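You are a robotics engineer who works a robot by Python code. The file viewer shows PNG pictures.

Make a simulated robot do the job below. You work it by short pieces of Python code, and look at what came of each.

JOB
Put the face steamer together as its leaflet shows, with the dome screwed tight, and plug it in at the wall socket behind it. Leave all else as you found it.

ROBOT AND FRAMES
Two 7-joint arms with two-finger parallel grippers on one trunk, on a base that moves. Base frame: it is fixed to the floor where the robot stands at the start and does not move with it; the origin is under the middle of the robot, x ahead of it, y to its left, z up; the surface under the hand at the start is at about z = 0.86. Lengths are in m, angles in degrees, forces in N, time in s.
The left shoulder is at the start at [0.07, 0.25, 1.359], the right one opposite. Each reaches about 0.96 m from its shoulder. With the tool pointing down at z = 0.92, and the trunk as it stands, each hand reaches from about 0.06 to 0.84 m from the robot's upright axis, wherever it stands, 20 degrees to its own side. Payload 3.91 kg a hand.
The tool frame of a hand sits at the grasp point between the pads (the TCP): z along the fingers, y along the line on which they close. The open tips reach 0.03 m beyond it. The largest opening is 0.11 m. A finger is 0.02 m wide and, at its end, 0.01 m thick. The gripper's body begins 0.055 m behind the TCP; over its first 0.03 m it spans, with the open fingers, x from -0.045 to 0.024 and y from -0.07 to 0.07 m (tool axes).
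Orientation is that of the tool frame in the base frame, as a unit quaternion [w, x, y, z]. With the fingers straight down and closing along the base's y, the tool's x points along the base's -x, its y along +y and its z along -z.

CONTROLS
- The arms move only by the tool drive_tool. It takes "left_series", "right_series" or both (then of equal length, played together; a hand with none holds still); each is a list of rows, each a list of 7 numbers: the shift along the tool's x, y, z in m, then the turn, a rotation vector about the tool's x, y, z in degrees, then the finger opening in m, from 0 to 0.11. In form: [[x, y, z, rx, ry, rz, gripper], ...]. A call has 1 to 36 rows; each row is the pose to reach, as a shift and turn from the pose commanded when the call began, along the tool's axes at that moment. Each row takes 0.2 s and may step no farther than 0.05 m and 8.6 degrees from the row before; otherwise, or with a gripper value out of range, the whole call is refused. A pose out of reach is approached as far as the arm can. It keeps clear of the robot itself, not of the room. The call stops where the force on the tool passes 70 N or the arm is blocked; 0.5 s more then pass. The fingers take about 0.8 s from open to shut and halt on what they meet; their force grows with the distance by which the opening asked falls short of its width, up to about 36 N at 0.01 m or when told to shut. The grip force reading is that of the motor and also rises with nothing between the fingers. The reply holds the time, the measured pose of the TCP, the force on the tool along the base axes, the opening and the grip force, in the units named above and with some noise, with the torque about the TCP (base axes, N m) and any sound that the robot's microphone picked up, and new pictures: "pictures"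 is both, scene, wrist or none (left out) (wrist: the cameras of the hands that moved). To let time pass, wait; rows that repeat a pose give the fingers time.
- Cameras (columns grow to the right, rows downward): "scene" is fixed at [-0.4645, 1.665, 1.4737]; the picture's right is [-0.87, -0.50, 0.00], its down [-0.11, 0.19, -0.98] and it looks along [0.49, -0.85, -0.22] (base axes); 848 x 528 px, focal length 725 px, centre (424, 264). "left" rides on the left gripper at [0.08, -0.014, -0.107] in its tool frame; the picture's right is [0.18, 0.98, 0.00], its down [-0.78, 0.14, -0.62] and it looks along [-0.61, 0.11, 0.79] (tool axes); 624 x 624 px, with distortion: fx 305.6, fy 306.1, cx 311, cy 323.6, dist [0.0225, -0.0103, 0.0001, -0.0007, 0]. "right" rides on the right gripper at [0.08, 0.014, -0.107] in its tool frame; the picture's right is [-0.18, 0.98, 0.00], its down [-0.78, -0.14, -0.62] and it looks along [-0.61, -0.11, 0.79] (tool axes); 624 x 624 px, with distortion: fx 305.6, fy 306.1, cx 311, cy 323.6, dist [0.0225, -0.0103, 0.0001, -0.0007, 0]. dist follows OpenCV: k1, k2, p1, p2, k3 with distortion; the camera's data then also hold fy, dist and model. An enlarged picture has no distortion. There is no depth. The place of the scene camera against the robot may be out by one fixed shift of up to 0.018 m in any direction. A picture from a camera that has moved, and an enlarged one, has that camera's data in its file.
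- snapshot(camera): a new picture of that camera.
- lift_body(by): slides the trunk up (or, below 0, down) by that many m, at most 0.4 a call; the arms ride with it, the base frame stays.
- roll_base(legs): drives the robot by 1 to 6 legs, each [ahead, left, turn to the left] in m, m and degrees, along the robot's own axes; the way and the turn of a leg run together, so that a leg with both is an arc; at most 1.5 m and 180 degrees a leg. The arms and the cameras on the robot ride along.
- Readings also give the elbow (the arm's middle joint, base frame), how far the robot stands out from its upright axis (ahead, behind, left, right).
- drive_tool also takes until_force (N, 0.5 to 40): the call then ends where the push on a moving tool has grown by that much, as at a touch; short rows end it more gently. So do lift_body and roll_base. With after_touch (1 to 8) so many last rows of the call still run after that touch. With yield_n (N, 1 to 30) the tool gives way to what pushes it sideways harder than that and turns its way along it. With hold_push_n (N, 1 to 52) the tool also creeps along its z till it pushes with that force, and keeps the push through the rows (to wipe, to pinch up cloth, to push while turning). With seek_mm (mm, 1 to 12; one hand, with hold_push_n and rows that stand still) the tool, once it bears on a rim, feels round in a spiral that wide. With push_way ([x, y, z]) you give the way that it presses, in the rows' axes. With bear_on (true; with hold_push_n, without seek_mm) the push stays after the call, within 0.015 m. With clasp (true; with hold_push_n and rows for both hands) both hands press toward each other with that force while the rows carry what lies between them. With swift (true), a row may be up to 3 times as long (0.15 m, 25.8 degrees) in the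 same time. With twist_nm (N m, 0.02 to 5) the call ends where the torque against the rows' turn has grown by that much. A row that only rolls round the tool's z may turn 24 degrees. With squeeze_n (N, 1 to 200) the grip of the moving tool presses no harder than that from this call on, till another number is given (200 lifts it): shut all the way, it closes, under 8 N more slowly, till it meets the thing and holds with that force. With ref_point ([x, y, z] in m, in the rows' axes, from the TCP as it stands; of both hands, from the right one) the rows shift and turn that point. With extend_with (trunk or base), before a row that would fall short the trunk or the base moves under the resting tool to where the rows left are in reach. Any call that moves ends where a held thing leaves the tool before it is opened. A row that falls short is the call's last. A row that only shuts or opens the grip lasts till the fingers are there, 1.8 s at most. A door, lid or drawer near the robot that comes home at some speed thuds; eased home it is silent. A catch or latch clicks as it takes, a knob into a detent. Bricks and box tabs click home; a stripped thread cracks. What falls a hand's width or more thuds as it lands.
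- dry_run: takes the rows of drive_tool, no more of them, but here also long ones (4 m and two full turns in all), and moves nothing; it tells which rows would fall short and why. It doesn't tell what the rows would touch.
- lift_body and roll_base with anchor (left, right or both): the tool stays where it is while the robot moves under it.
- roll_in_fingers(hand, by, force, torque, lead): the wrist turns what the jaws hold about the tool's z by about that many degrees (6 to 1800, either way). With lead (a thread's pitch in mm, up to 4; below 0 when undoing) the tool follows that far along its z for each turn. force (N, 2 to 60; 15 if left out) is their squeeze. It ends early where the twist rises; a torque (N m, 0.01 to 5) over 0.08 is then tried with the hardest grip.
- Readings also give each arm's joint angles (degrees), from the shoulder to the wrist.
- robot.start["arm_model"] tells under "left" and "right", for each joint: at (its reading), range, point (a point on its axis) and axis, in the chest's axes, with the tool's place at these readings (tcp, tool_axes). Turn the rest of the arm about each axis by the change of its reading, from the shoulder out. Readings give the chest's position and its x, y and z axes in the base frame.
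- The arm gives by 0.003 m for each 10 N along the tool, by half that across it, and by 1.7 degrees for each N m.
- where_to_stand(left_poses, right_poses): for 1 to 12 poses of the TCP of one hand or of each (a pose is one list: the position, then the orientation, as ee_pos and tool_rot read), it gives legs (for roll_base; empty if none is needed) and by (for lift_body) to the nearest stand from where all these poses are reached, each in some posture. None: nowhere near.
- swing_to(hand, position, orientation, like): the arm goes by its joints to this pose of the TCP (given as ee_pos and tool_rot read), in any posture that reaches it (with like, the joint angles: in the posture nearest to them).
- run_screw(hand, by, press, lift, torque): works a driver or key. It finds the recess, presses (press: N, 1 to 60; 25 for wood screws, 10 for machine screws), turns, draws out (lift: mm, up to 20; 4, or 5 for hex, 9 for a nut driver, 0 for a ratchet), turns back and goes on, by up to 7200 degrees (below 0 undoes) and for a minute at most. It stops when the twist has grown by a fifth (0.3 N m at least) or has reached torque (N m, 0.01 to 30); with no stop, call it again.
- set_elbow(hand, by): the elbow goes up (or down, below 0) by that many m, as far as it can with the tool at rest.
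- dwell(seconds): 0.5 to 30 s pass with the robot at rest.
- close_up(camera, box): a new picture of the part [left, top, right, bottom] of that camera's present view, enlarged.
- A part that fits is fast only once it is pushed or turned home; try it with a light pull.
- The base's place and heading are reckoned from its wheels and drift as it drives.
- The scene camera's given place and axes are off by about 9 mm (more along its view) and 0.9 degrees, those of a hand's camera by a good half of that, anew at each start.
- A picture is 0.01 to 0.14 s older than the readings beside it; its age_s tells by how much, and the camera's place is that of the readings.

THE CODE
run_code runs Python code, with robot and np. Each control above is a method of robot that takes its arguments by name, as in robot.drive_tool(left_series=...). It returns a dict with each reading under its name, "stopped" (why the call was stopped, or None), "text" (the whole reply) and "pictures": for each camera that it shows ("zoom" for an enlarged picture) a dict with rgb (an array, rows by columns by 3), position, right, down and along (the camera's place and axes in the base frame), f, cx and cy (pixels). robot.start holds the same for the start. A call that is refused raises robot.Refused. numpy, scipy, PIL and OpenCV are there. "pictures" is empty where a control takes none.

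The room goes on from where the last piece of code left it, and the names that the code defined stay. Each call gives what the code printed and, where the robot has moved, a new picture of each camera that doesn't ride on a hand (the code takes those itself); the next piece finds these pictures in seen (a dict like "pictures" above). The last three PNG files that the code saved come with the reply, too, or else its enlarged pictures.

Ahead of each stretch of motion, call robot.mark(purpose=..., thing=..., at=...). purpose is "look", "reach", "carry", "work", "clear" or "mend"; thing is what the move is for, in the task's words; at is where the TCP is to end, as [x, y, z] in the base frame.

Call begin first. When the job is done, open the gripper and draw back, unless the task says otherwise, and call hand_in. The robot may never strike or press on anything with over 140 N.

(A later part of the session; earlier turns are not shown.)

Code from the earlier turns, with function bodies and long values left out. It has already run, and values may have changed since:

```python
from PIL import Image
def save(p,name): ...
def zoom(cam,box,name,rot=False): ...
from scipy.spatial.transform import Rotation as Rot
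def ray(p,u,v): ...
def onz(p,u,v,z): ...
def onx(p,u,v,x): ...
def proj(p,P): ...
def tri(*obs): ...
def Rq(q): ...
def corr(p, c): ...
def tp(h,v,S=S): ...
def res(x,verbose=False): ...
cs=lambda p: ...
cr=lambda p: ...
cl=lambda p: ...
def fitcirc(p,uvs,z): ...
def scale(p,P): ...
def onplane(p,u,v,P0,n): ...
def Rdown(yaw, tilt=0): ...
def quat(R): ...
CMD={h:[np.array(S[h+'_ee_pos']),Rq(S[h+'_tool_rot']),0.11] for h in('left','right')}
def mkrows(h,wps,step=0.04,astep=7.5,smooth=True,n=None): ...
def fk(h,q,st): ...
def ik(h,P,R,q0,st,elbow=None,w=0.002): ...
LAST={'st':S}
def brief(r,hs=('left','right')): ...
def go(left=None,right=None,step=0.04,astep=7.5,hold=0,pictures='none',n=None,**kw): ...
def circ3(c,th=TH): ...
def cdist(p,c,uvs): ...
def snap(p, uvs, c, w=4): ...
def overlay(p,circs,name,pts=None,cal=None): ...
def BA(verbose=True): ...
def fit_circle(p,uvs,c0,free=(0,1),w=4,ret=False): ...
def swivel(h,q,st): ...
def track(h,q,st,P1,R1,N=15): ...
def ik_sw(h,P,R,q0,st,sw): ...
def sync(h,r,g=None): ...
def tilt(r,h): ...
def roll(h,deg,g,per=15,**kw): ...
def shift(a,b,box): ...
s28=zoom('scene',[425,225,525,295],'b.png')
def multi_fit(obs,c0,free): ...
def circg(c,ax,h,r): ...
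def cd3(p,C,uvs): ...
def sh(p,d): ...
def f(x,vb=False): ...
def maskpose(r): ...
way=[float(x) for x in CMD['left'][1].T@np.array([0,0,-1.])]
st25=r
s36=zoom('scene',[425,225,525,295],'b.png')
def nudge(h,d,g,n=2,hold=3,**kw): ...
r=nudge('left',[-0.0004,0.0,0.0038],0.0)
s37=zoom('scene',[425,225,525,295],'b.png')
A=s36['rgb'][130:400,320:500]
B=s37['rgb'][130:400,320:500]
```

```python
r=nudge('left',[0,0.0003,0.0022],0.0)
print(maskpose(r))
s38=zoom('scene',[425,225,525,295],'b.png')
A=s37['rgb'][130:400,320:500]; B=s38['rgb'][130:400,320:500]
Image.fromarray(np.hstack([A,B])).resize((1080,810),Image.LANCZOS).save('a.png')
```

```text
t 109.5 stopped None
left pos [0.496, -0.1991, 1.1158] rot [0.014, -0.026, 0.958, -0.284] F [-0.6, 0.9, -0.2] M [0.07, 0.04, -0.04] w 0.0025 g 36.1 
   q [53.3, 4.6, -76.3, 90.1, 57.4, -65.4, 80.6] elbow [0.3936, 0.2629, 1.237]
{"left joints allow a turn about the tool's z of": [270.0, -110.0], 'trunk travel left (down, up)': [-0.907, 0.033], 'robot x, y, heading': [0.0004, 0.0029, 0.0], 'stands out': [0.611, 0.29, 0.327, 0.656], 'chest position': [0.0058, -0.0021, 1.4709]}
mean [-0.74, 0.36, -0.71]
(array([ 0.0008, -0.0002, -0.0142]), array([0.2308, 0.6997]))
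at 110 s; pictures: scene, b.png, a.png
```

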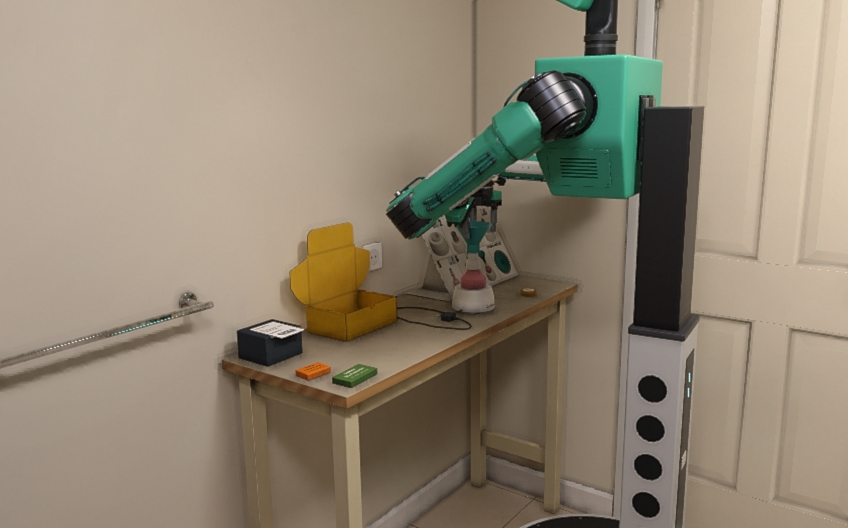

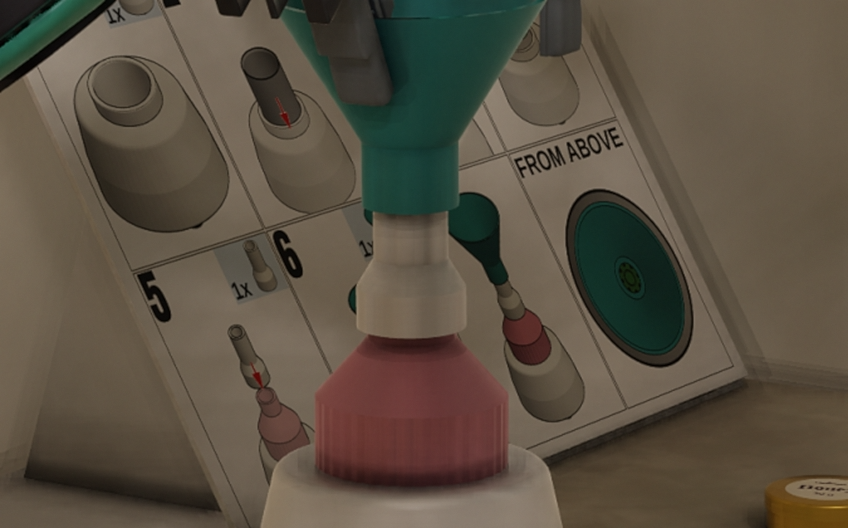

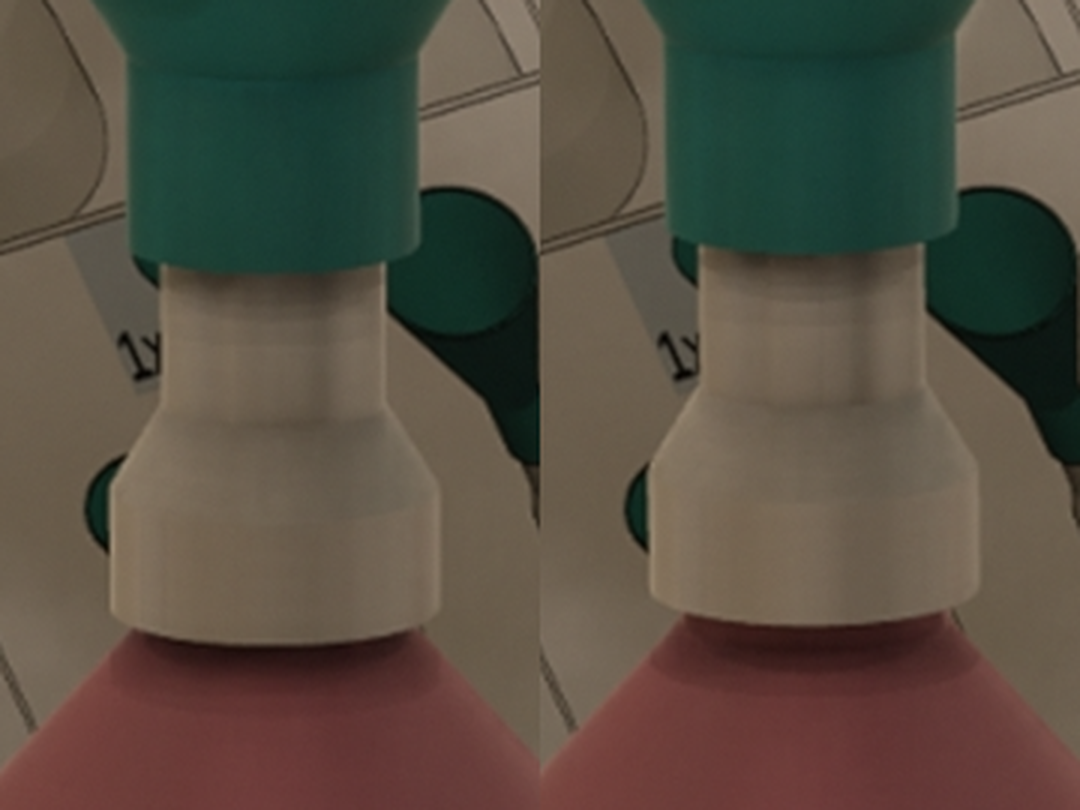

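```python
R=Rq(LAST['st']['left_tool_rot']); way=[float(x) for x in R.T@np.array([0,0,-1.])]
v=R.T@np.array([-0.0003,0.0008,0])
rows=[[*map(float,v*min(1,(i+1)/4)),0,0,0,0.0] for i in range(7)]
r=robot.drive_tool(left_series=rows,hold_push_n=15,push_way=way,pictures='none'); sync('left',r,0); LAST['st']=r; brief(r,('left',)); print(r.get('left_mean force'))
print(maskpose(r))
s39=zoom('scene',[425,225,525,295],'b.png')
```

```text
t 111.1 stopped None
left pos [0.4979, -0.1983, 1.1121] rot [0.015, -0.025, 0.957, -0.288] F [-0.9, 3.5, 14.7] M [-0.04, 0.06, -0.06] w 0.0025 g 35.6 
   q [52.8, 4.8, -76.2, 89.9, 57.2, -64.6, 79.9] elbow [0.3933, 0.2657, 1.2318]
{"left joints allow a turn about the tool's z of": [270.0, -110.0], 'trunk travel left (down, up)': [-0.907, 0.033], 'robot x, y, heading': [0.0004, 0.0029, 0.0], 'stands out': [0.61, 0.29, 0.329, 0.654], 'chest position': [0.0038, -0.001, 1.4711]}
[-1.3, 3.44, 14.96]
(array([ 0.0029, -0.    , -0.0175]), array([0.0761, 1.1668]))
at 111 s; pictures: scene, b.png
```

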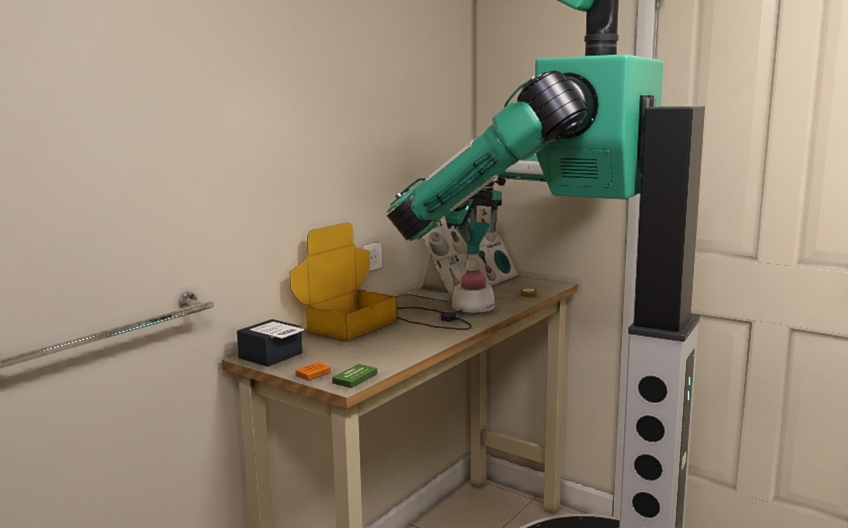

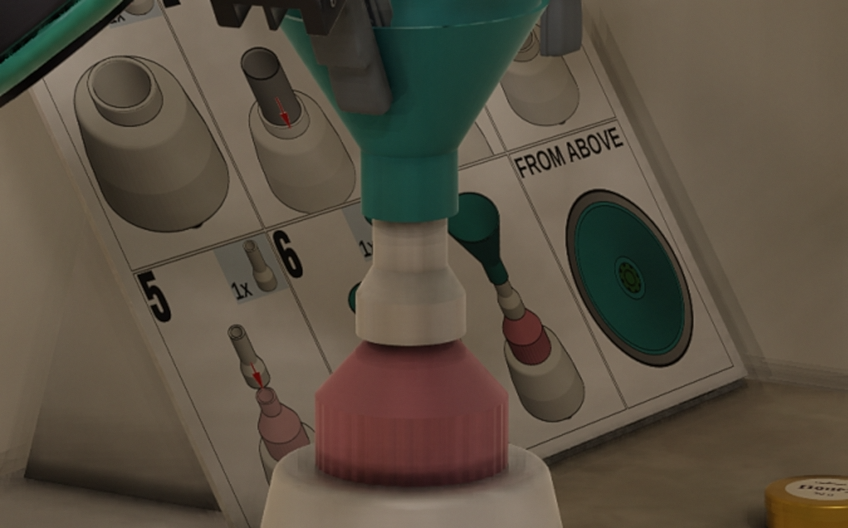

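```python
R=Rq(LAST['st']['left_tool_rot']); way=[float(x) for x in R.T@np.array([0,0,-1.])]
v=R.T@np.array([-0.0004,0.0003,0])
rows=[[*map(float,v*min(1,(i+1)/3)),0,0,0,0.0] for i in range(6)]
r=robot.drive_tool(left_series=rows,hold_push_n=25,push_way=way,pictures='none'); sync('left',r,0); LAST['st']=r; brief(r,('left',)); print(r.get('left_mean force'))
print(maskpose(r))
s40=zoom('scene',[425,225,525,295],'b.png')
```

```text
t 112.5 stopped None
left pos [0.4968, -0.1969, 1.1131] rot [0.016, -0.025, 0.955, -0.294] F [-0.8, 5.6, 26.8] M [-0.23, 0.08, -0.09] w 0.0025 g 35.9 
   q [52.5, 5.0, -76.1, 89.9, 57.2, -64.1, 79.6] elbow [0.3916, 0.2657, 1.2311]
{"left joints allow a turn about the tool's z of": [270.0, -110.0], 'trunk travel left (down, up)': [-0.907, 0.033], 'robot x, y, heading': [0.0004, 0.0029, 0.0], 'stands out': [0.61, 0.29, 0.332, 0.653], 'chest position': [0.0036, 0.0007, 1.4692]}
[-0.96, 5.55, 25.01]
(array([ 0.002 ,  0.0004, -0.0158]), array([-0.0549,  1.8882]))
at 113 s; pictures: scene, b.png
```

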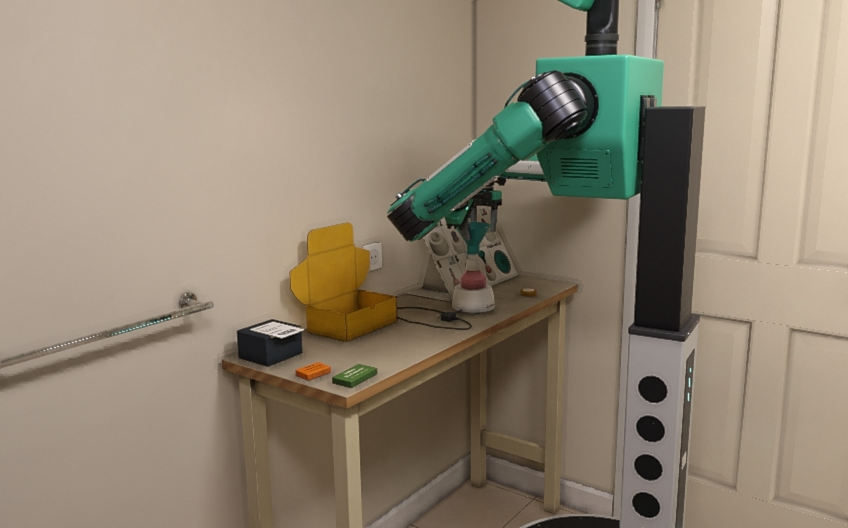

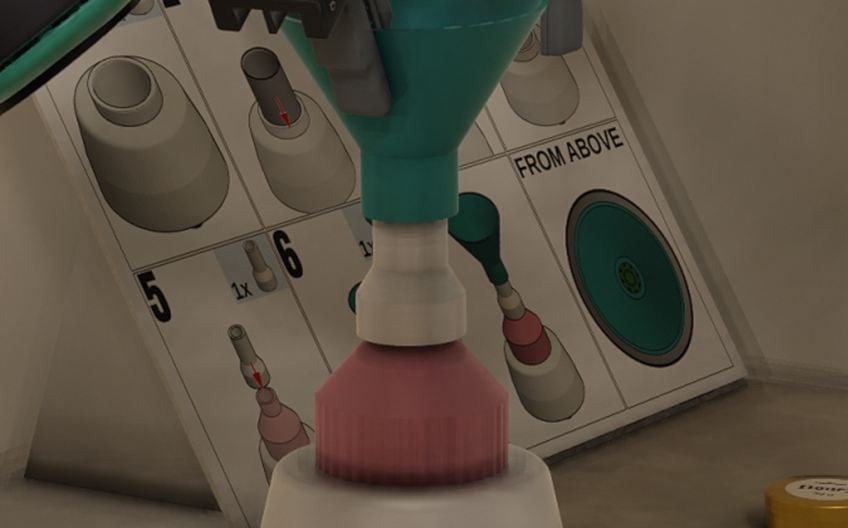

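```python
Rcm=Rq([0.014,-0.026,0.958,-0.284])
w=np.radians([0.8,-0.4,0]); sh_=np.cross(w,[0,0.052,0.13])
def rowb(d,wv,g=0.0): return [*map(float,Rcm.T@np.array(d)),*map(float,np.degrees(Rcm.T@np.array(wv))),g]
undo=np.array([0.0005,-0.0011,0])
rows=[rowb(undo*0.5+[0,0,0.005],w*0),rowb(undo+[0,0,0.010],w*0),rowb(undo+sh_*0.33+[0,0,0.017],w*0.33),rowb(undo+sh_*0.66+[0,0,0.024],w*0.66),rowb(undo+sh_+[0,0,0.031],w)]
r=robot.drive_tool(left_series=rows+[rows[-1]]*2,pictures='none'); sync('left',r,0); LAST['st']=r; brief(r,('left',)); print(r.get('left_mean force'))
print(maskpose(r)); st26=r
s41=zoom('scene',[425,225,525,295],'b.png')
x10=zoom('left',[270,150,420,290],'a.png')
```

```text
t 114.0 stopped None
left pos [0.4975, -0.2005, 1.1311] rot [0.02, -0.026, 0.961, -0.276] F [1.2, -0.8, -0.5] M [0.06, 0.01, -0.02] w 0.0025 g 36.2 
   q [54.4, 4.1, -75.6, 91.5, 56.7, -67.9, 82.2] elbow [0.3951, 0.261, 1.2413]
{"left joints allow a turn about the tool's z of": [270.0, -110.0], 'trunk travel left (down, up)': [-0.907, 0.033], 'robot x, y, heading': [0.0004, 0.0029, 0.0], 'stands out': [0.611, 0.29, 0.322, 0.656], 'chest position': [0.0049, -0.0031, 1.4704]}
[-0.34, 0.0, -0.25]
(array([ 0.0034, -0.0002,  0.0002]), array([-0.4   , -0.2945]))
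at 114 s; pictures: scene, b.png, a.png
```

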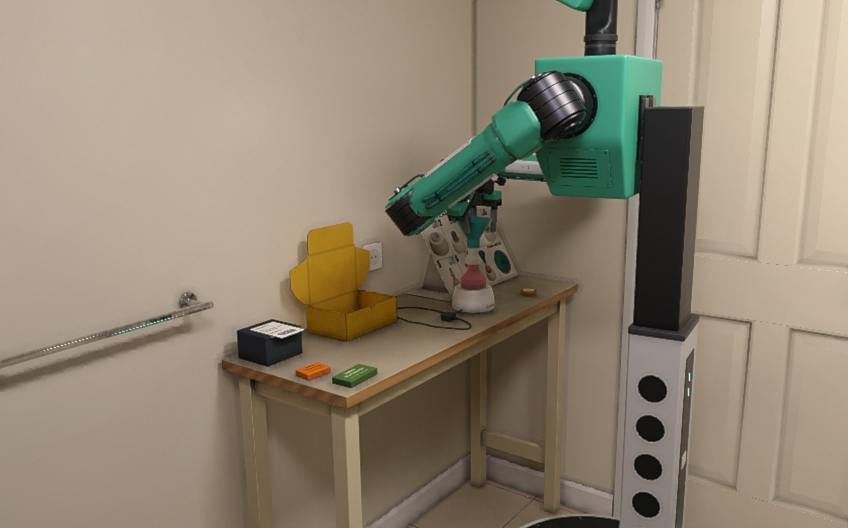

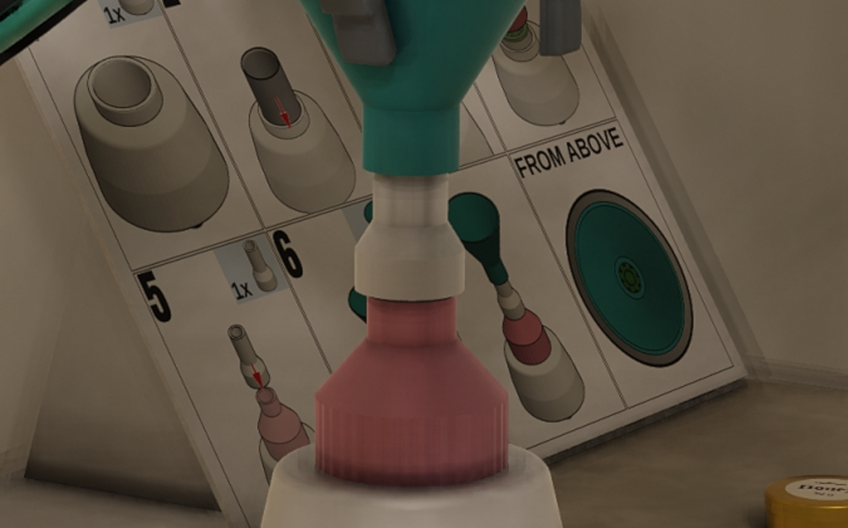

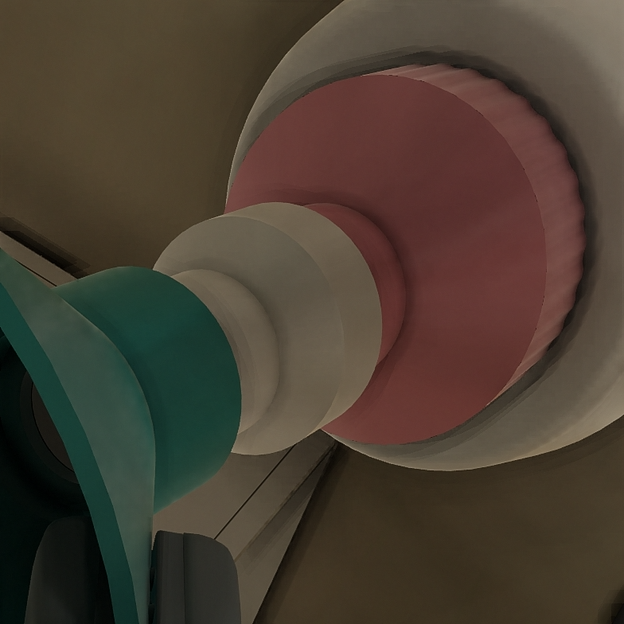

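```python
r=nudge('left',[-0.0009,0,0],0.0,n=1,hold=0)
R=Rq(LAST['st']['left_tool_rot']); way=[float(x) for x in R.T@np.array([0,0,-1.])]
r=nudge('left',[0,0,-0.022],0.0,n=5,hold=0,until_force=8)
print(maskpose(r))
s42=zoom('scene',[425,225,525,295],'b.png')
```

```text
t 114.5 stopped None
left pos [0.4946, -0.2015, 1.1311] rot [0.02, -0.026, 0.961, -0.276] F [-0.6, -0.1, -0.4] M [0.06, 0.01, -0.01] w 0.0025 g 36.0 
   q [54.2, 4.1, -75.7, 91.6, 56.6, -67.9, 82.3] elbow [0.3989, 0.2592, 1.2425]
{"left joints allow a turn about the tool's z of": [270.0, -110.0], 'trunk travel left (down, up)': [-0.907, 0.033], 'robot x, y, heading': [0.0004, 0.0029, 0.0], 'stands out': [0.611, 0.29, 0.322, 0.656], 'chest position': [0.0048, -0.0029, 1.4704]}
mean None
t 116.0 stopped None
left pos [0.4947, -0.2004, 1.113] rot [0.019, -0.026, 0.96, -0.28] F [-1.4, 1.9, 5.3] M [-0.12, 0.1, 0.0] w 0.0025 g 35.7 
   q [52.8, 4.1, -76.2, 90.0, 56.0, -66.1, 80.8] elbow [0.3915, 0.2607, 1.2308]
{"left joints allow a turn about the tool's z of": [270.0, -110.0], 'trunk travel left (down, up)': [-0.907, 0.033], 'robot x, y, heading': [0.0004, 0.0029, 0.0], 'stands out': [0.61, 0.29, 0.324, 0.655], 'chest position': [0.0037, -0.0011, 1.4715]}
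mean None
(array([ 0.0004, -0.0008, -0.0175]), array([-0.3042,  0.1805]))
at 116 s; pictures: scene, b.png
```

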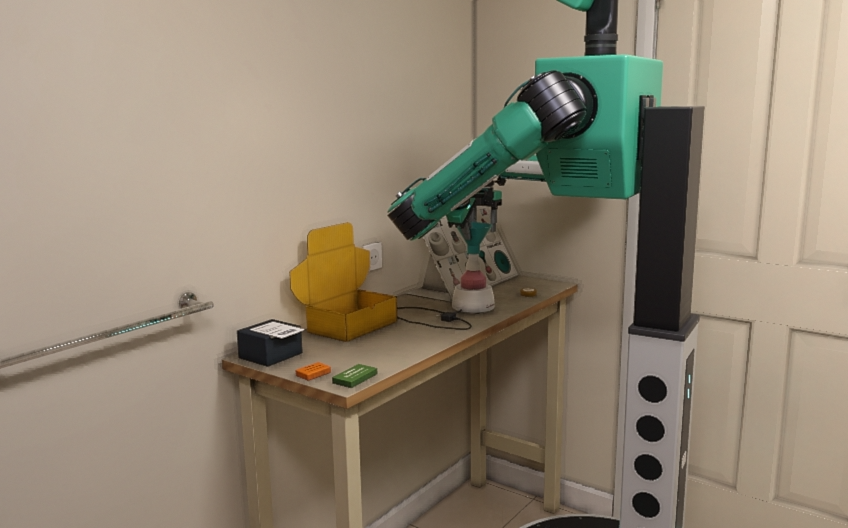

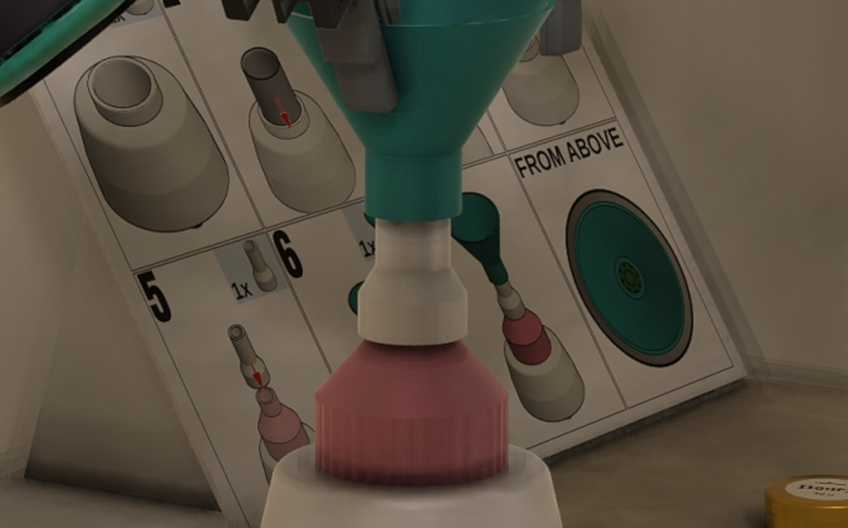

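```python
R=Rq(LAST['st']['left_tool_rot']); way=[float(x) for x in R.T@np.array([0,0,-1.])]
rows=[[0,0,0,0,0,0,0.0] for i in range(5)]
r=robot.drive_tool(left_series=rows,hold_push_n=16,push_way=way,pictures='none'); sync('left',r,0); LAST['st']=r; brief(r,('left',)); print(r.get('left_mean force'))
print(maskpose(r))
s43=zoom('scene',[425,225,525,295],'b.png')
```

```text
t 117.1 stopped None
left pos [0.4969, -0.2002, 1.112] rot [0.019, -0.025, 0.959, -0.282] F [-1.2, 4.0, 15.0] M [-0.15, 0.15, -0.02] w 0.0025 g 36.1 
   q [52.7, 4.2, -76.1, 89.9, 56.1, -65.7, 80.4] elbow [0.3926, 0.256, 1.2328]
{"left joints allow a turn about the tool's z of": [270.0, -110.0], 'trunk travel left (down, up)': [-0.907, 0.033], 'robot x, y, heading': [0.0004, 0.0029, 0.0], 'stands out': [0.61, 0.29, 0.325, 0.654], 'chest position': [0.0032, -0.0014, 1.4712]}
[-0.89, 3.73, 13.28]
(array([ 0.0026, -0.0009, -0.0183]), array([-0.3438,  0.4309]))
at 117 s; pictures: scene, b.png
```

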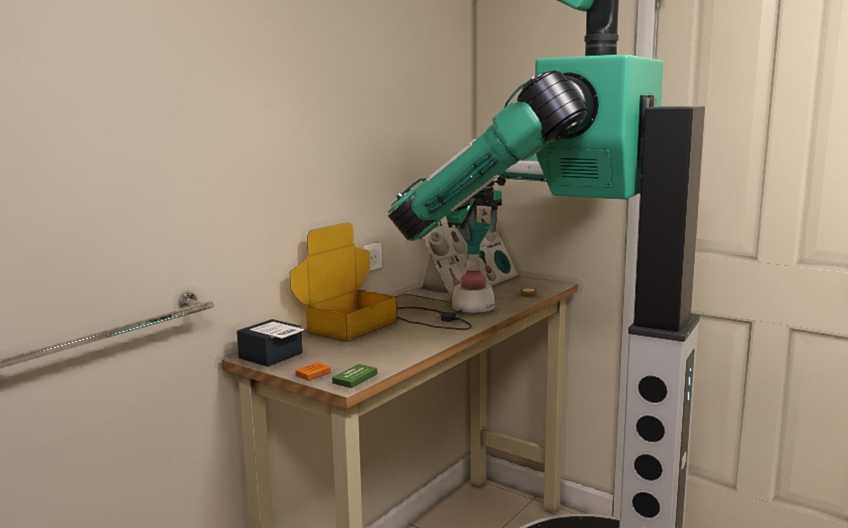

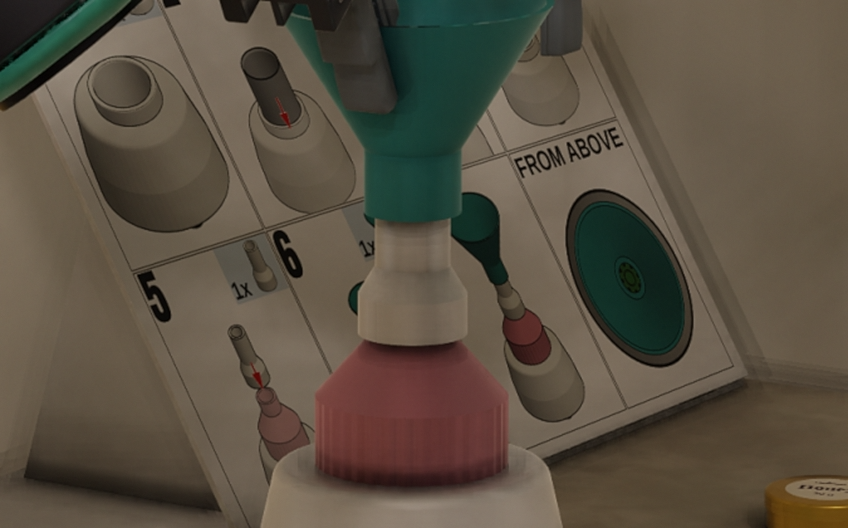

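```python
R=Rq(LAST['st']['left_tool_rot']); way=[float(x) for x in R.T@np.array([0,0,-1.])]
v=R.T@np.array([0,0.0006,0])
rows=[[*map(float,v*min(1,(i+1)/3)),0,0,0,0.0] for i in range(6)]
r=robot.drive_tool(left_series=rows,hold_push_n=27,push_way=way,pictures='none'); sync('left',r,0); LAST['st']=r; brief(r,('left',)); print(r.get('left_mean force'))
print(maskpose(r))
s44=zoom('scene',[425,225,525,295],'b.png')
```

```text
t 118.5 stopped None
left pos [0.4953, -0.1982, 1.1118] rot [0.021, -0.025, 0.958, -0.286] F [-0.6, 6.9, 26.2] M [-0.19, 0.19, 0.01] w 0.0025 g 35.8 
   q [52.4, 4.4, -76.0, 90.0, 55.8, -65.3, 80.3] elbow [0.3898, 0.2611, 1.233]
{"left joints allow a turn about the tool's z of": [270.0, -110.0], 'trunk travel left (down, up)': [-0.907, 0.033], 'robot x, y, heading': [0.0004, 0.0029, 0.0], 'stands out': [0.609, 0.29, 0.327, 0.653], 'chest position': [0.0022, 0.0005, 1.4707]}
[-0.86, 6.24, 27.33]
(array([ 0.0014,  0.0004, -0.018 ]), array([-0.5779,  0.8965]))
at 119 s; pictures: scene, b.png
```

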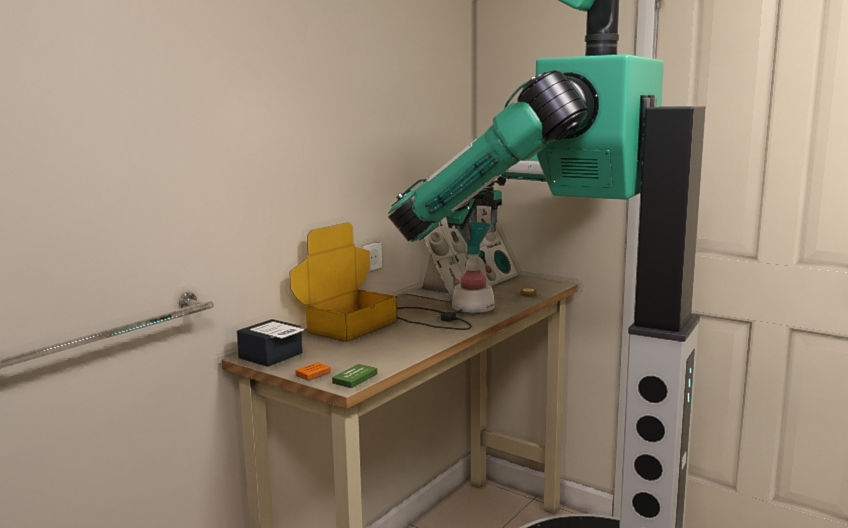

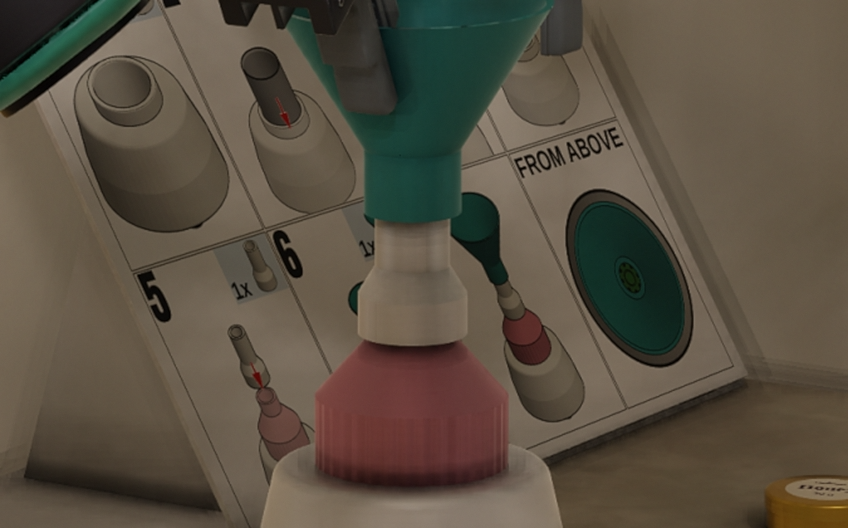

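```python
st=LAST['st']
for yaw in (86,70,55):
    Rs=Rdown(yaw,74); Pn=np.array([0.4985,-0.250,0.992])
    q=st['right_joint angles']
    o=track('right',q,st,Pn-Rs[:,2]*0.085,Rs); ys=[x[2][3][1] for x in o]
    o2=track('right',o[-1][0],st,Pn,Rs)
    print(yaw,Rs[:,2],Rs[:,0],o[-1][0].round(0),o[-1][2][3],round(min(ys),3),o2[-1][0].round(0),o2[-1][2][3],o2[-1][1])
```

```text
86 [ 0.0671  0.9589 -0.2756] [-0.0192 -0.275  -0.9613] [  6.  38. -10.  75. -66.  85.  80.] [ 0.1212 -0.4906  1.1569] -0.568 [  7.  32. -14.  78. -71.  78.  82.] [ 0.1267 -0.4546  1.1332] 4.282715391407814e-08
70 [ 0.3288  0.9033 -0.2756] [-0.0943 -0.259  -0.9613] [ -7.  36.  -2.  87. -67.  68.  85.] [ 0.0469 -0.4857  1.1493] -0.573 [ -2.  30.  -9.  86. -73.  63.  87.] [ 0.0751 -0.4477  1.124 ] 6.47275155730123e-08
55 [ 0.5514  0.7874 -0.2756] [-0.1581 -0.2258 -0.9613] [-18.  32.   3.  98. -71.  53.  90.] [-0.0157 -0.464   1.1441] -0.578 [ -9.  27.  -5.  93. -78.  48.  93.] [ 0.0317 -0.4309  1.1166] 8.676667728802174e-08
at 119 s; pictures: none, as the robot has not moved
```

```python
robot.mark(purpose='clear',thing='teal mask',at=[0.48,-0.08,1.13])
r=nudge('left',[0,-0.0003,0.012],0.0,n=2,hold=0)
r=robot.drive_tool(left_series=[[0,0,0,0,0,0,0.026]],pictures='none'); sync('left',r,0.026); brief(r,('left',))
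P,R,_=CMD['left']
Rp=Rdown(-6,25)
r=go(left=[(P-R[:,2]*0.055,R,0.03),([0.485,-0.115,1.165],Rot.from_euler('x',-16,degrees=True).as_matrix()@Rdown(0,10),0.045),([0.47,-0.075,1.11],Rp,0.06)],step=0.035)
st27=r
s45=zoom('scene',[425,225,525,295],'b.png')
pl3=robot.snapshot(camera='left')['pictures']['left']; save(pl3,'a.png')
```

```text
t 119.2 stopped None
left pos [0.4956, -0.2, 1.1134] rot [0.019, -0.026, 0.96, -0.279] F [-0.3, 2.2, 4.8] M [0.0, 0.02, -0.01] w 0.0025 g 35.9 
   q [52.8, 4.0, -76.0, 90.0, 56.0, -66.5, 80.7] elbow [0.3953, 0.2565, 1.2312]
{"left joints allow a turn about the tool's z of": [270.0, -110.0], 'trunk travel left (down, up)': [-0.907, 0.033], 'robot x, y, heading': [0.0004, 0.0029, 0.0], 'stands out': [0.611, 0.29, 0.323, 0.655], 'chest position': [0.0047, -0.0011, 1.4703]}
mean None
t 120.2 stopped None
left pos [0.4957, -0.2, 1.1138] rot [0.019, -0.025, 0.96, -0.277] F [-0.7, 0.6, -0.6] M [0.01, 0.01, 0.02] w 0.0264 g 0.0 
   q [52.8, 4.0, -76.0, 90.1, 55.8, -66.7, 80.9] elbow [0.3909, 0.2586, 1.2308]
{"left joints allow a turn about the tool's z of": [270.0, -110.0], 'trunk travel left (down, up)': [-0.905, 0.035], 'robot x, y, heading': [0.0004, 0.0029, 0.0], 'stands out': [0.611, 0.29, 0.322, 0.656], 'chest position': [0.0052, -0.0016, 1.4707]}
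t 122.7 stopped None
left pos [0.4664, -0.0749, 1.1069] rot [0.212, 0.052, 0.976, -0.011] F [0.4, 0.4, 0.4] M [0.0, 0.02, -0.03] w 0.0594 g 0.0 
   q [61.7, 10.7, -92.4, 108.7, 36.3, -92.4, 91.2] elbow [0.4186, 0.3071, 1.2837]
{"left joints allow a turn about the tool's z of": [280.0, -130.0], 'trunk travel left (down, up)': [-0.905, 0.035], 'robot x, y, heading': [0.0004, 0.0029, 0.0], 'stands out': [0.611, 0.29, 0.363, 0.656], 'chest position': [0.0049, -0.0025, 1.469]}
at 123 s; pictures: scene, b.png, a.png
```

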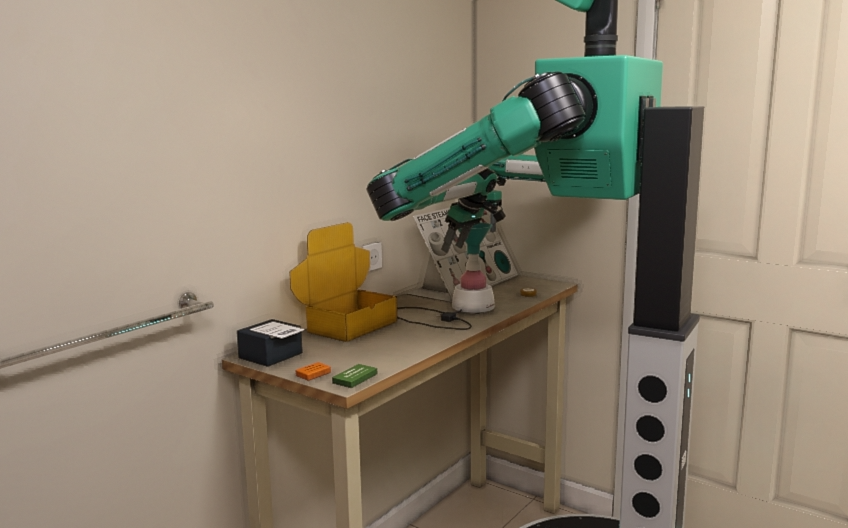

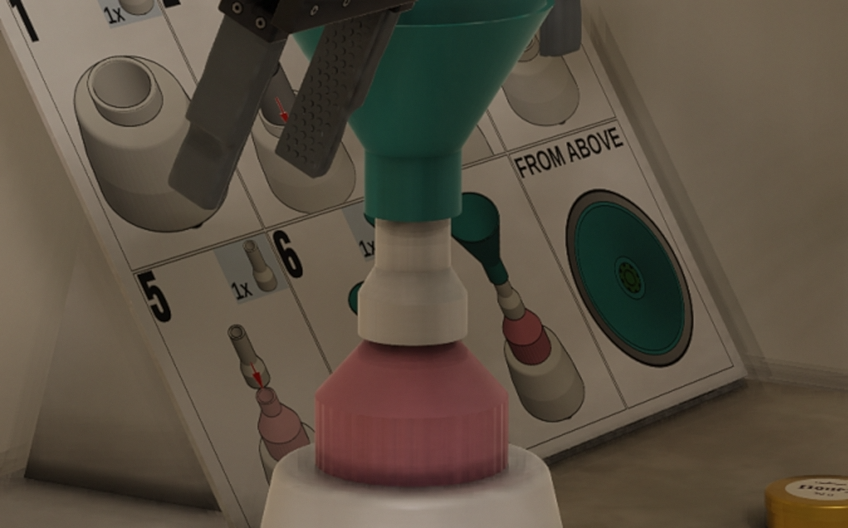

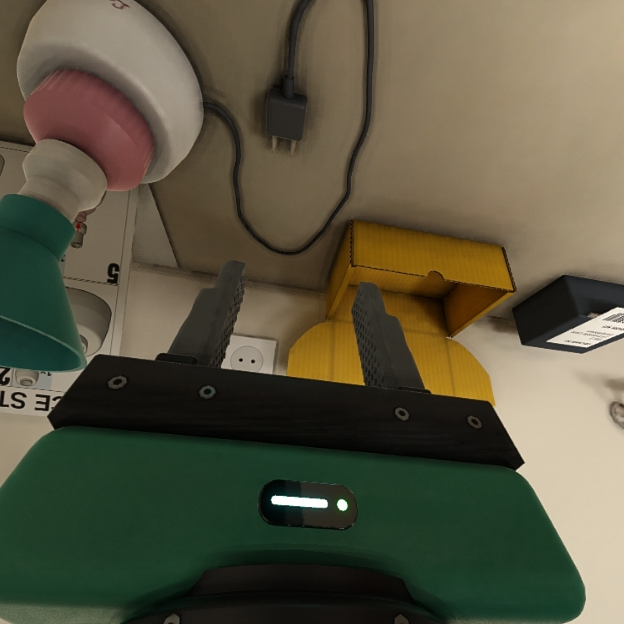

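```python
x11=zoom('left',[240,60,340,170],'c.png')
x12=zoom('left',[200,310,300,400],'d.png')
Rs=Rdown(86,74); Pn=np.array([0.4985,-0.2502,0.992])
sync('right',st27,0.06)
robot.mark(purpose='mend',thing='white neck',at=list(map(float,Pn)))
Ppre=Pn-Rs[:,2]*0.07
r=go(right=[([0.51,-0.375,1.04],Rdown(86,50),0.07),(Ppre,Rs,0.07)],step=0.035)
st28=r
print(np.array(r['right_ee_pos'])-Ppre,Rot.from_matrix(Rq(r['right_tool_rot'])@Rs.T).as_rotvec(degrees=True))
y20=zoom('right',[190,170,450,430],'a.png',True)
s46=zoom('scene',[425,215,535,295],'b.png')
```

```text
t 125.1 stopped None
right pos [0.4958, -0.3188, 1.0122] rot [0.442, -0.545, 0.584, 0.408] F [0.5, 0.8, -0.4] M [0.0, -0.04, 0.01] w 0.0691 g 0.1 
   q [5.2, 38.6, -12.0, 77.7, -65.0, 81.2, 79.7] elbow [0.119, -0.494, 1.1587]
{"right joints allow a turn about the tool's z of": [100.0, -250.0], 'trunk travel left (down, up)': [-0.905, 0.035], 'robot x, y, heading': [0.0004, 0.0029, 0.0], 'stands out': [0.547, 0.29, 0.363, 0.575], 'chest position': [0.0052, -0.0021, 1.4696]}
[ 0.002  -0.0015  0.0009] [-0.0597 -0.2965 -0.1829]
at 125 s; pictures: scene, d.png, a.png, b.png
```

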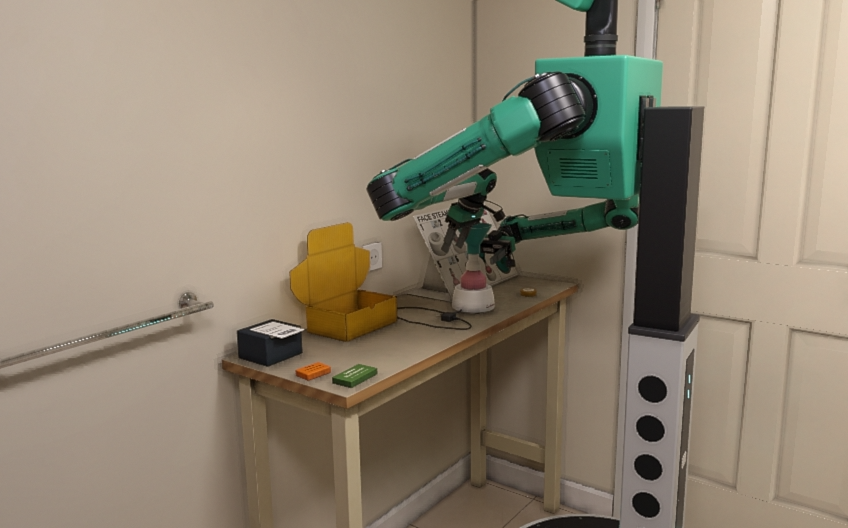

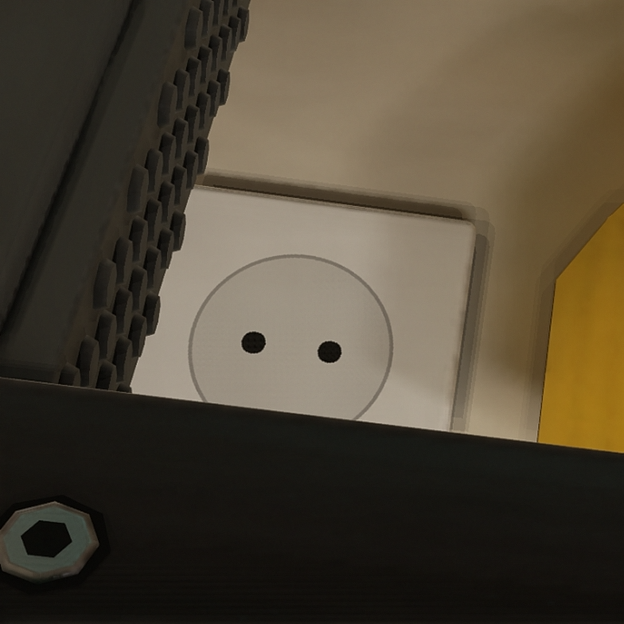

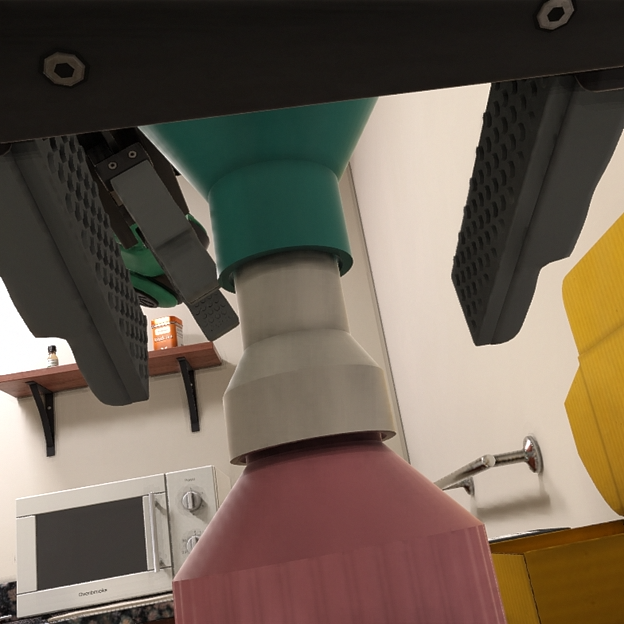

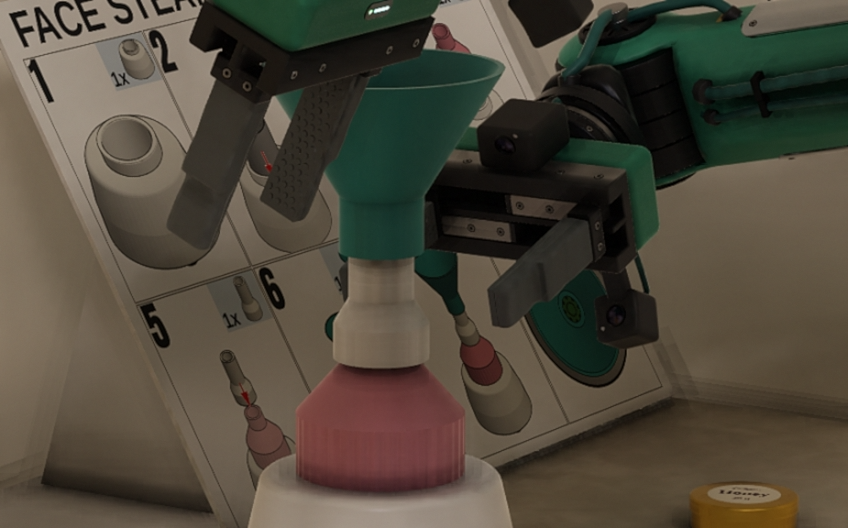

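```python
p=cr(y20); fl=lambda L:[(623-u,623-v) for u,v in L]
nf=fit_circle(p,fl([(231,461),(260,448),(310,438),(360,431),(396,434)]),[0.4985,-0.25,0.9825,0.0218],(0,1,2),w=0)
ff=fit_circle(p,fl([(218,280),(240,259),(285,248),(330,248),(353,262),(340,275),(232,292)]),[0.4985,-0.25,1.031,0.0191],(0,1,2),w=3)
dd=fit_circle(p,fl([(174,583),(240,562),(330,545),(420,531),(484,525)]),[0.4985,-0.25,0.959,0.0386],(0,1,2),w=0)
overlay(p,[nf,ff,dd],'a.png'); Image.open('a.png').rotate(180).save('a.png')
y21=zoom('right',[250,200,370,320],'b.png',True)
```

```text
fit [ 0.4979 -0.2524  0.9843  0.0218] res [-0.1  0.8 -0.3 -0.2  0. ]
  fit [ 0.4973 -0.2559  1.0326  0.0191] res [ 0.2 -0.2 -0.  -0.1  0.1  0.  -0.3]
  fit [ 0.492  -0.2625  0.9603  0.0386] res [-7.5  0.  -0.2 -1.1 -0.6]
at 125 s; pictures: a.png, b.png
```

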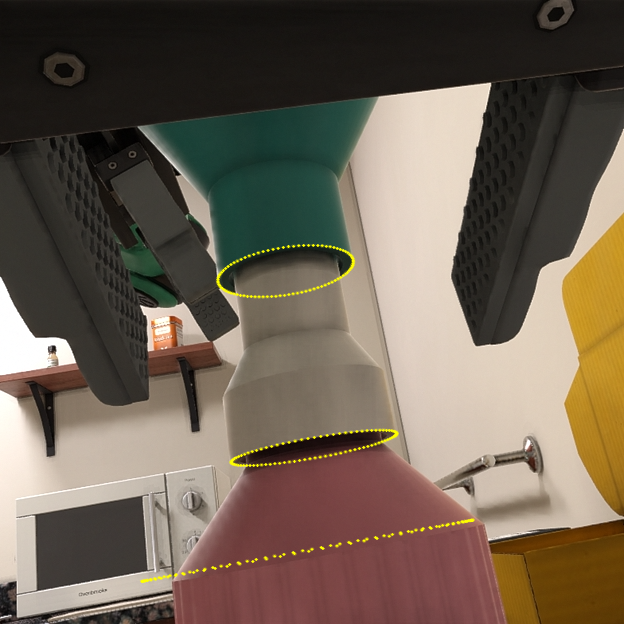

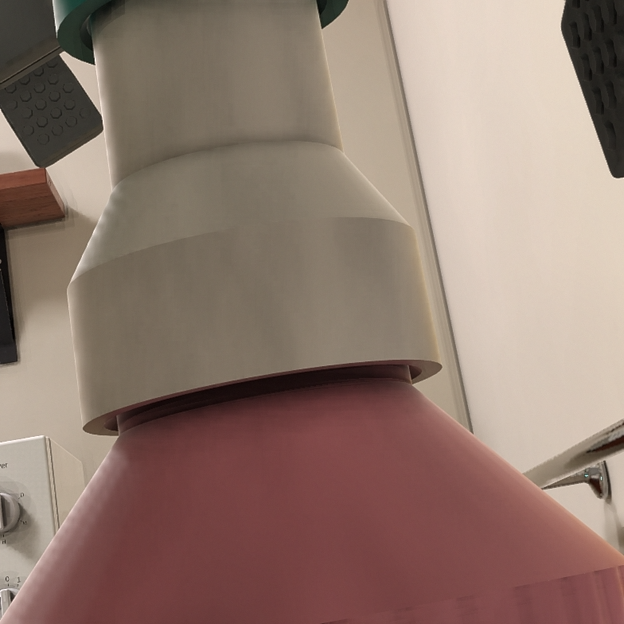

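```python
Pg=np.array([0.4966,-0.2535,0.9930])
r=go(right=[(Pg,Rs,0.058)],step=0.02)
st29=r; print(Rot.from_matrix(Rq(r['right_tool_rot'])@Rs.T).as_rotvec(degrees=True))
y22=zoom('right',[190,190,450,450],'a.png',True)
s47=zoom('scene',[425,225,525,295],'b.png')
```

```text
t 126.3 stopped None
right pos [0.498, -0.2546, 0.9936] rot [0.44, -0.546, 0.584, 0.409] F [-0.1, 0.1, -0.4] M [0.0, 0.02, -0.02] w 0.0576 g 0.1 
   q [5.9, 33.6, -15.6, 79.5, -69.3, 76.2, 81.4] elbow [0.1214, -0.469, 1.1388]
{"right joints allow a turn about the tool's z of": [150.0, -250.0], 'trunk travel left (down, up)': [-0.905, 0.035], 'robot x, y, heading': [0.0004, 0.0029, 0.0], 'stands out': [0.551, 0.29, 0.363, 0.546], 'chest position': [0.0053, -0.0013, 1.471]}
[-0.1681 -0.1473  0.0285]
at 126 s; pictures: scene, a.png, b.png
```

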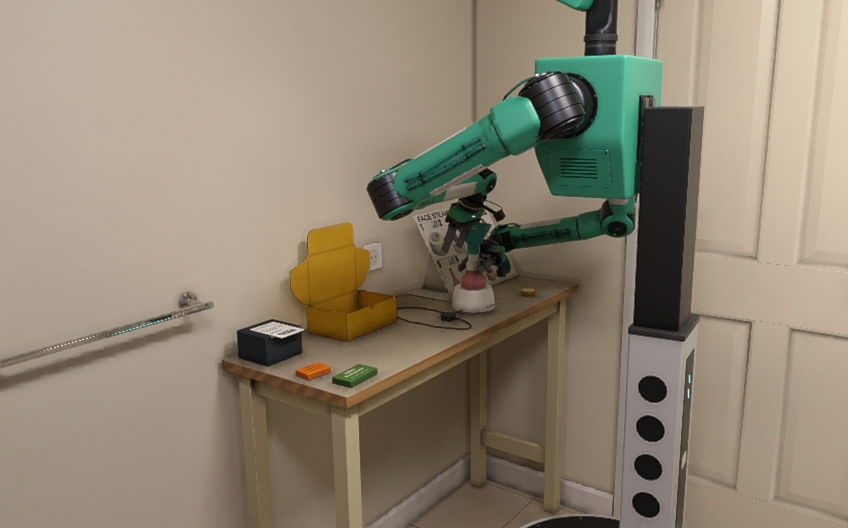

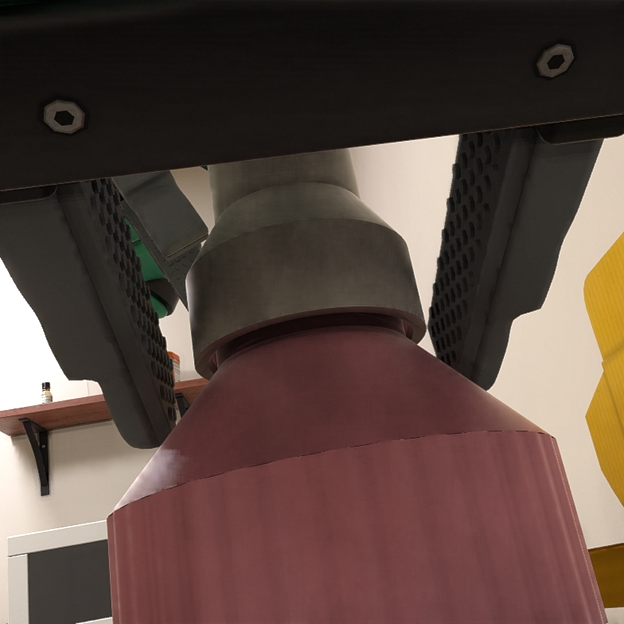

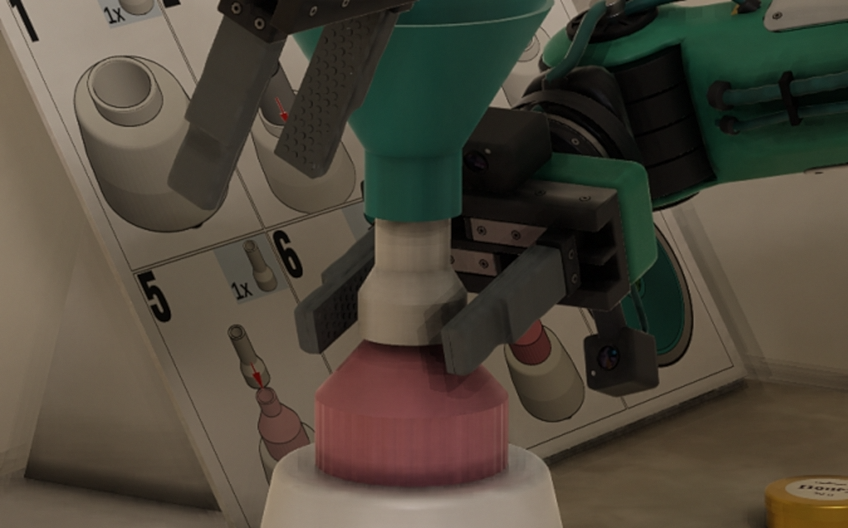

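```python
p=cr(y22)
nf=fit_circle(p,fl([(195,365),(215,340),(270,316),(330,306),(390,308),(420,320),(425,333)]),[0.498,-0.251,0.984,0.0218],(0,1,2),w=2)
R=Rq(st29['right_tool_rot']); rel=R.T@(nf[:3]-np.array(st29['right_ee_pos'])); print('neck foot in tool',rel)
assert abs(rel[1])<0.0016
r=robot.drive_tool(right_series=[[0,float(rel[1])*0.6,0,0,0,0,0.048],[0,float(rel[1])*0.6,0,0,0,0,0.0]],pictures='none'); sync('right',r,0); LAST['st']=r; brief(r,('right',))
way=[float(x) for x in Rq(r['right_tool_rot']).T@np.array([0,0,-1.])]
r=robot.drive_tool(right_series=[[0,0,0,0,0,0,0.0]]*6,hold_push_n=22,push_way=way,pictures='none'); sync('right',r,0); LAST['st']=r; brief(r,('right',)); print(r.get('right_mean force'))
y23=zoom('right',[190,190,450,450],'a.png',True)
s48=zoom('scene',[425,225,525,295],'b.png')
```

```text
fit [ 0.4978 -0.253   0.9835  0.0218] res [-0.2  0.5  0.6 -0.6 -0.4  0.1  0.1]
neck foot in tool [0.0093 0.0003 0.0043]
t 127.6 stopped None
right pos [0.4981, -0.2548, 0.9936] rot [0.441, -0.546, 0.583, 0.409] F [-0.7, 1.6, -0.5] M [-0.04, -0.1, -0.02] w 0.0435 g 36.0 
   q [5.9, 33.6, -15.6, 79.4, -69.2, 76.2, 81.2] elbow [0.1214, -0.469, 1.1388]
{"right joints allow a turn about the tool's z of": [150.0, -250.0], 'trunk travel left (down, up)': [-0.905, 0.035], 'robot x, y, heading': [0.0004, 0.0029, 0.0], 'stands out': [0.551, 0.29, 0.363, 0.546], 'chest position': [0.0051, -0.0013, 1.471], 'heard': 'snap'}
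t 129.2 stopped None
right pos [0.4981, -0.2548, 0.9935] rot [0.444, -0.544, 0.582, 0.411] F [-2.8, 1.3, 20.2] M [0.05, 0.14, -0.02] w 0.0435 g 36.0 
   q [6.3, 33.4, -15.7, 78.5, -68.8, 76.7, 80.7] elbow [0.1261, -0.4643, 1.138]
{"right joints allow a turn about the tool's z of": [100.0, -250.0], 'trunk travel left (down, up)': [-0.905, 0.035], 'robot x, y, heading': [0.0004, 0.0029, 0.0], 'stands out': [0.551, 0.29, 0.364, 0.544], 'chest position': [0.0003, 0.0, 1.4693]}
[-2.05, 0.91, 20.01]
at 129 s; pictures: scene, a.png, b.png
```

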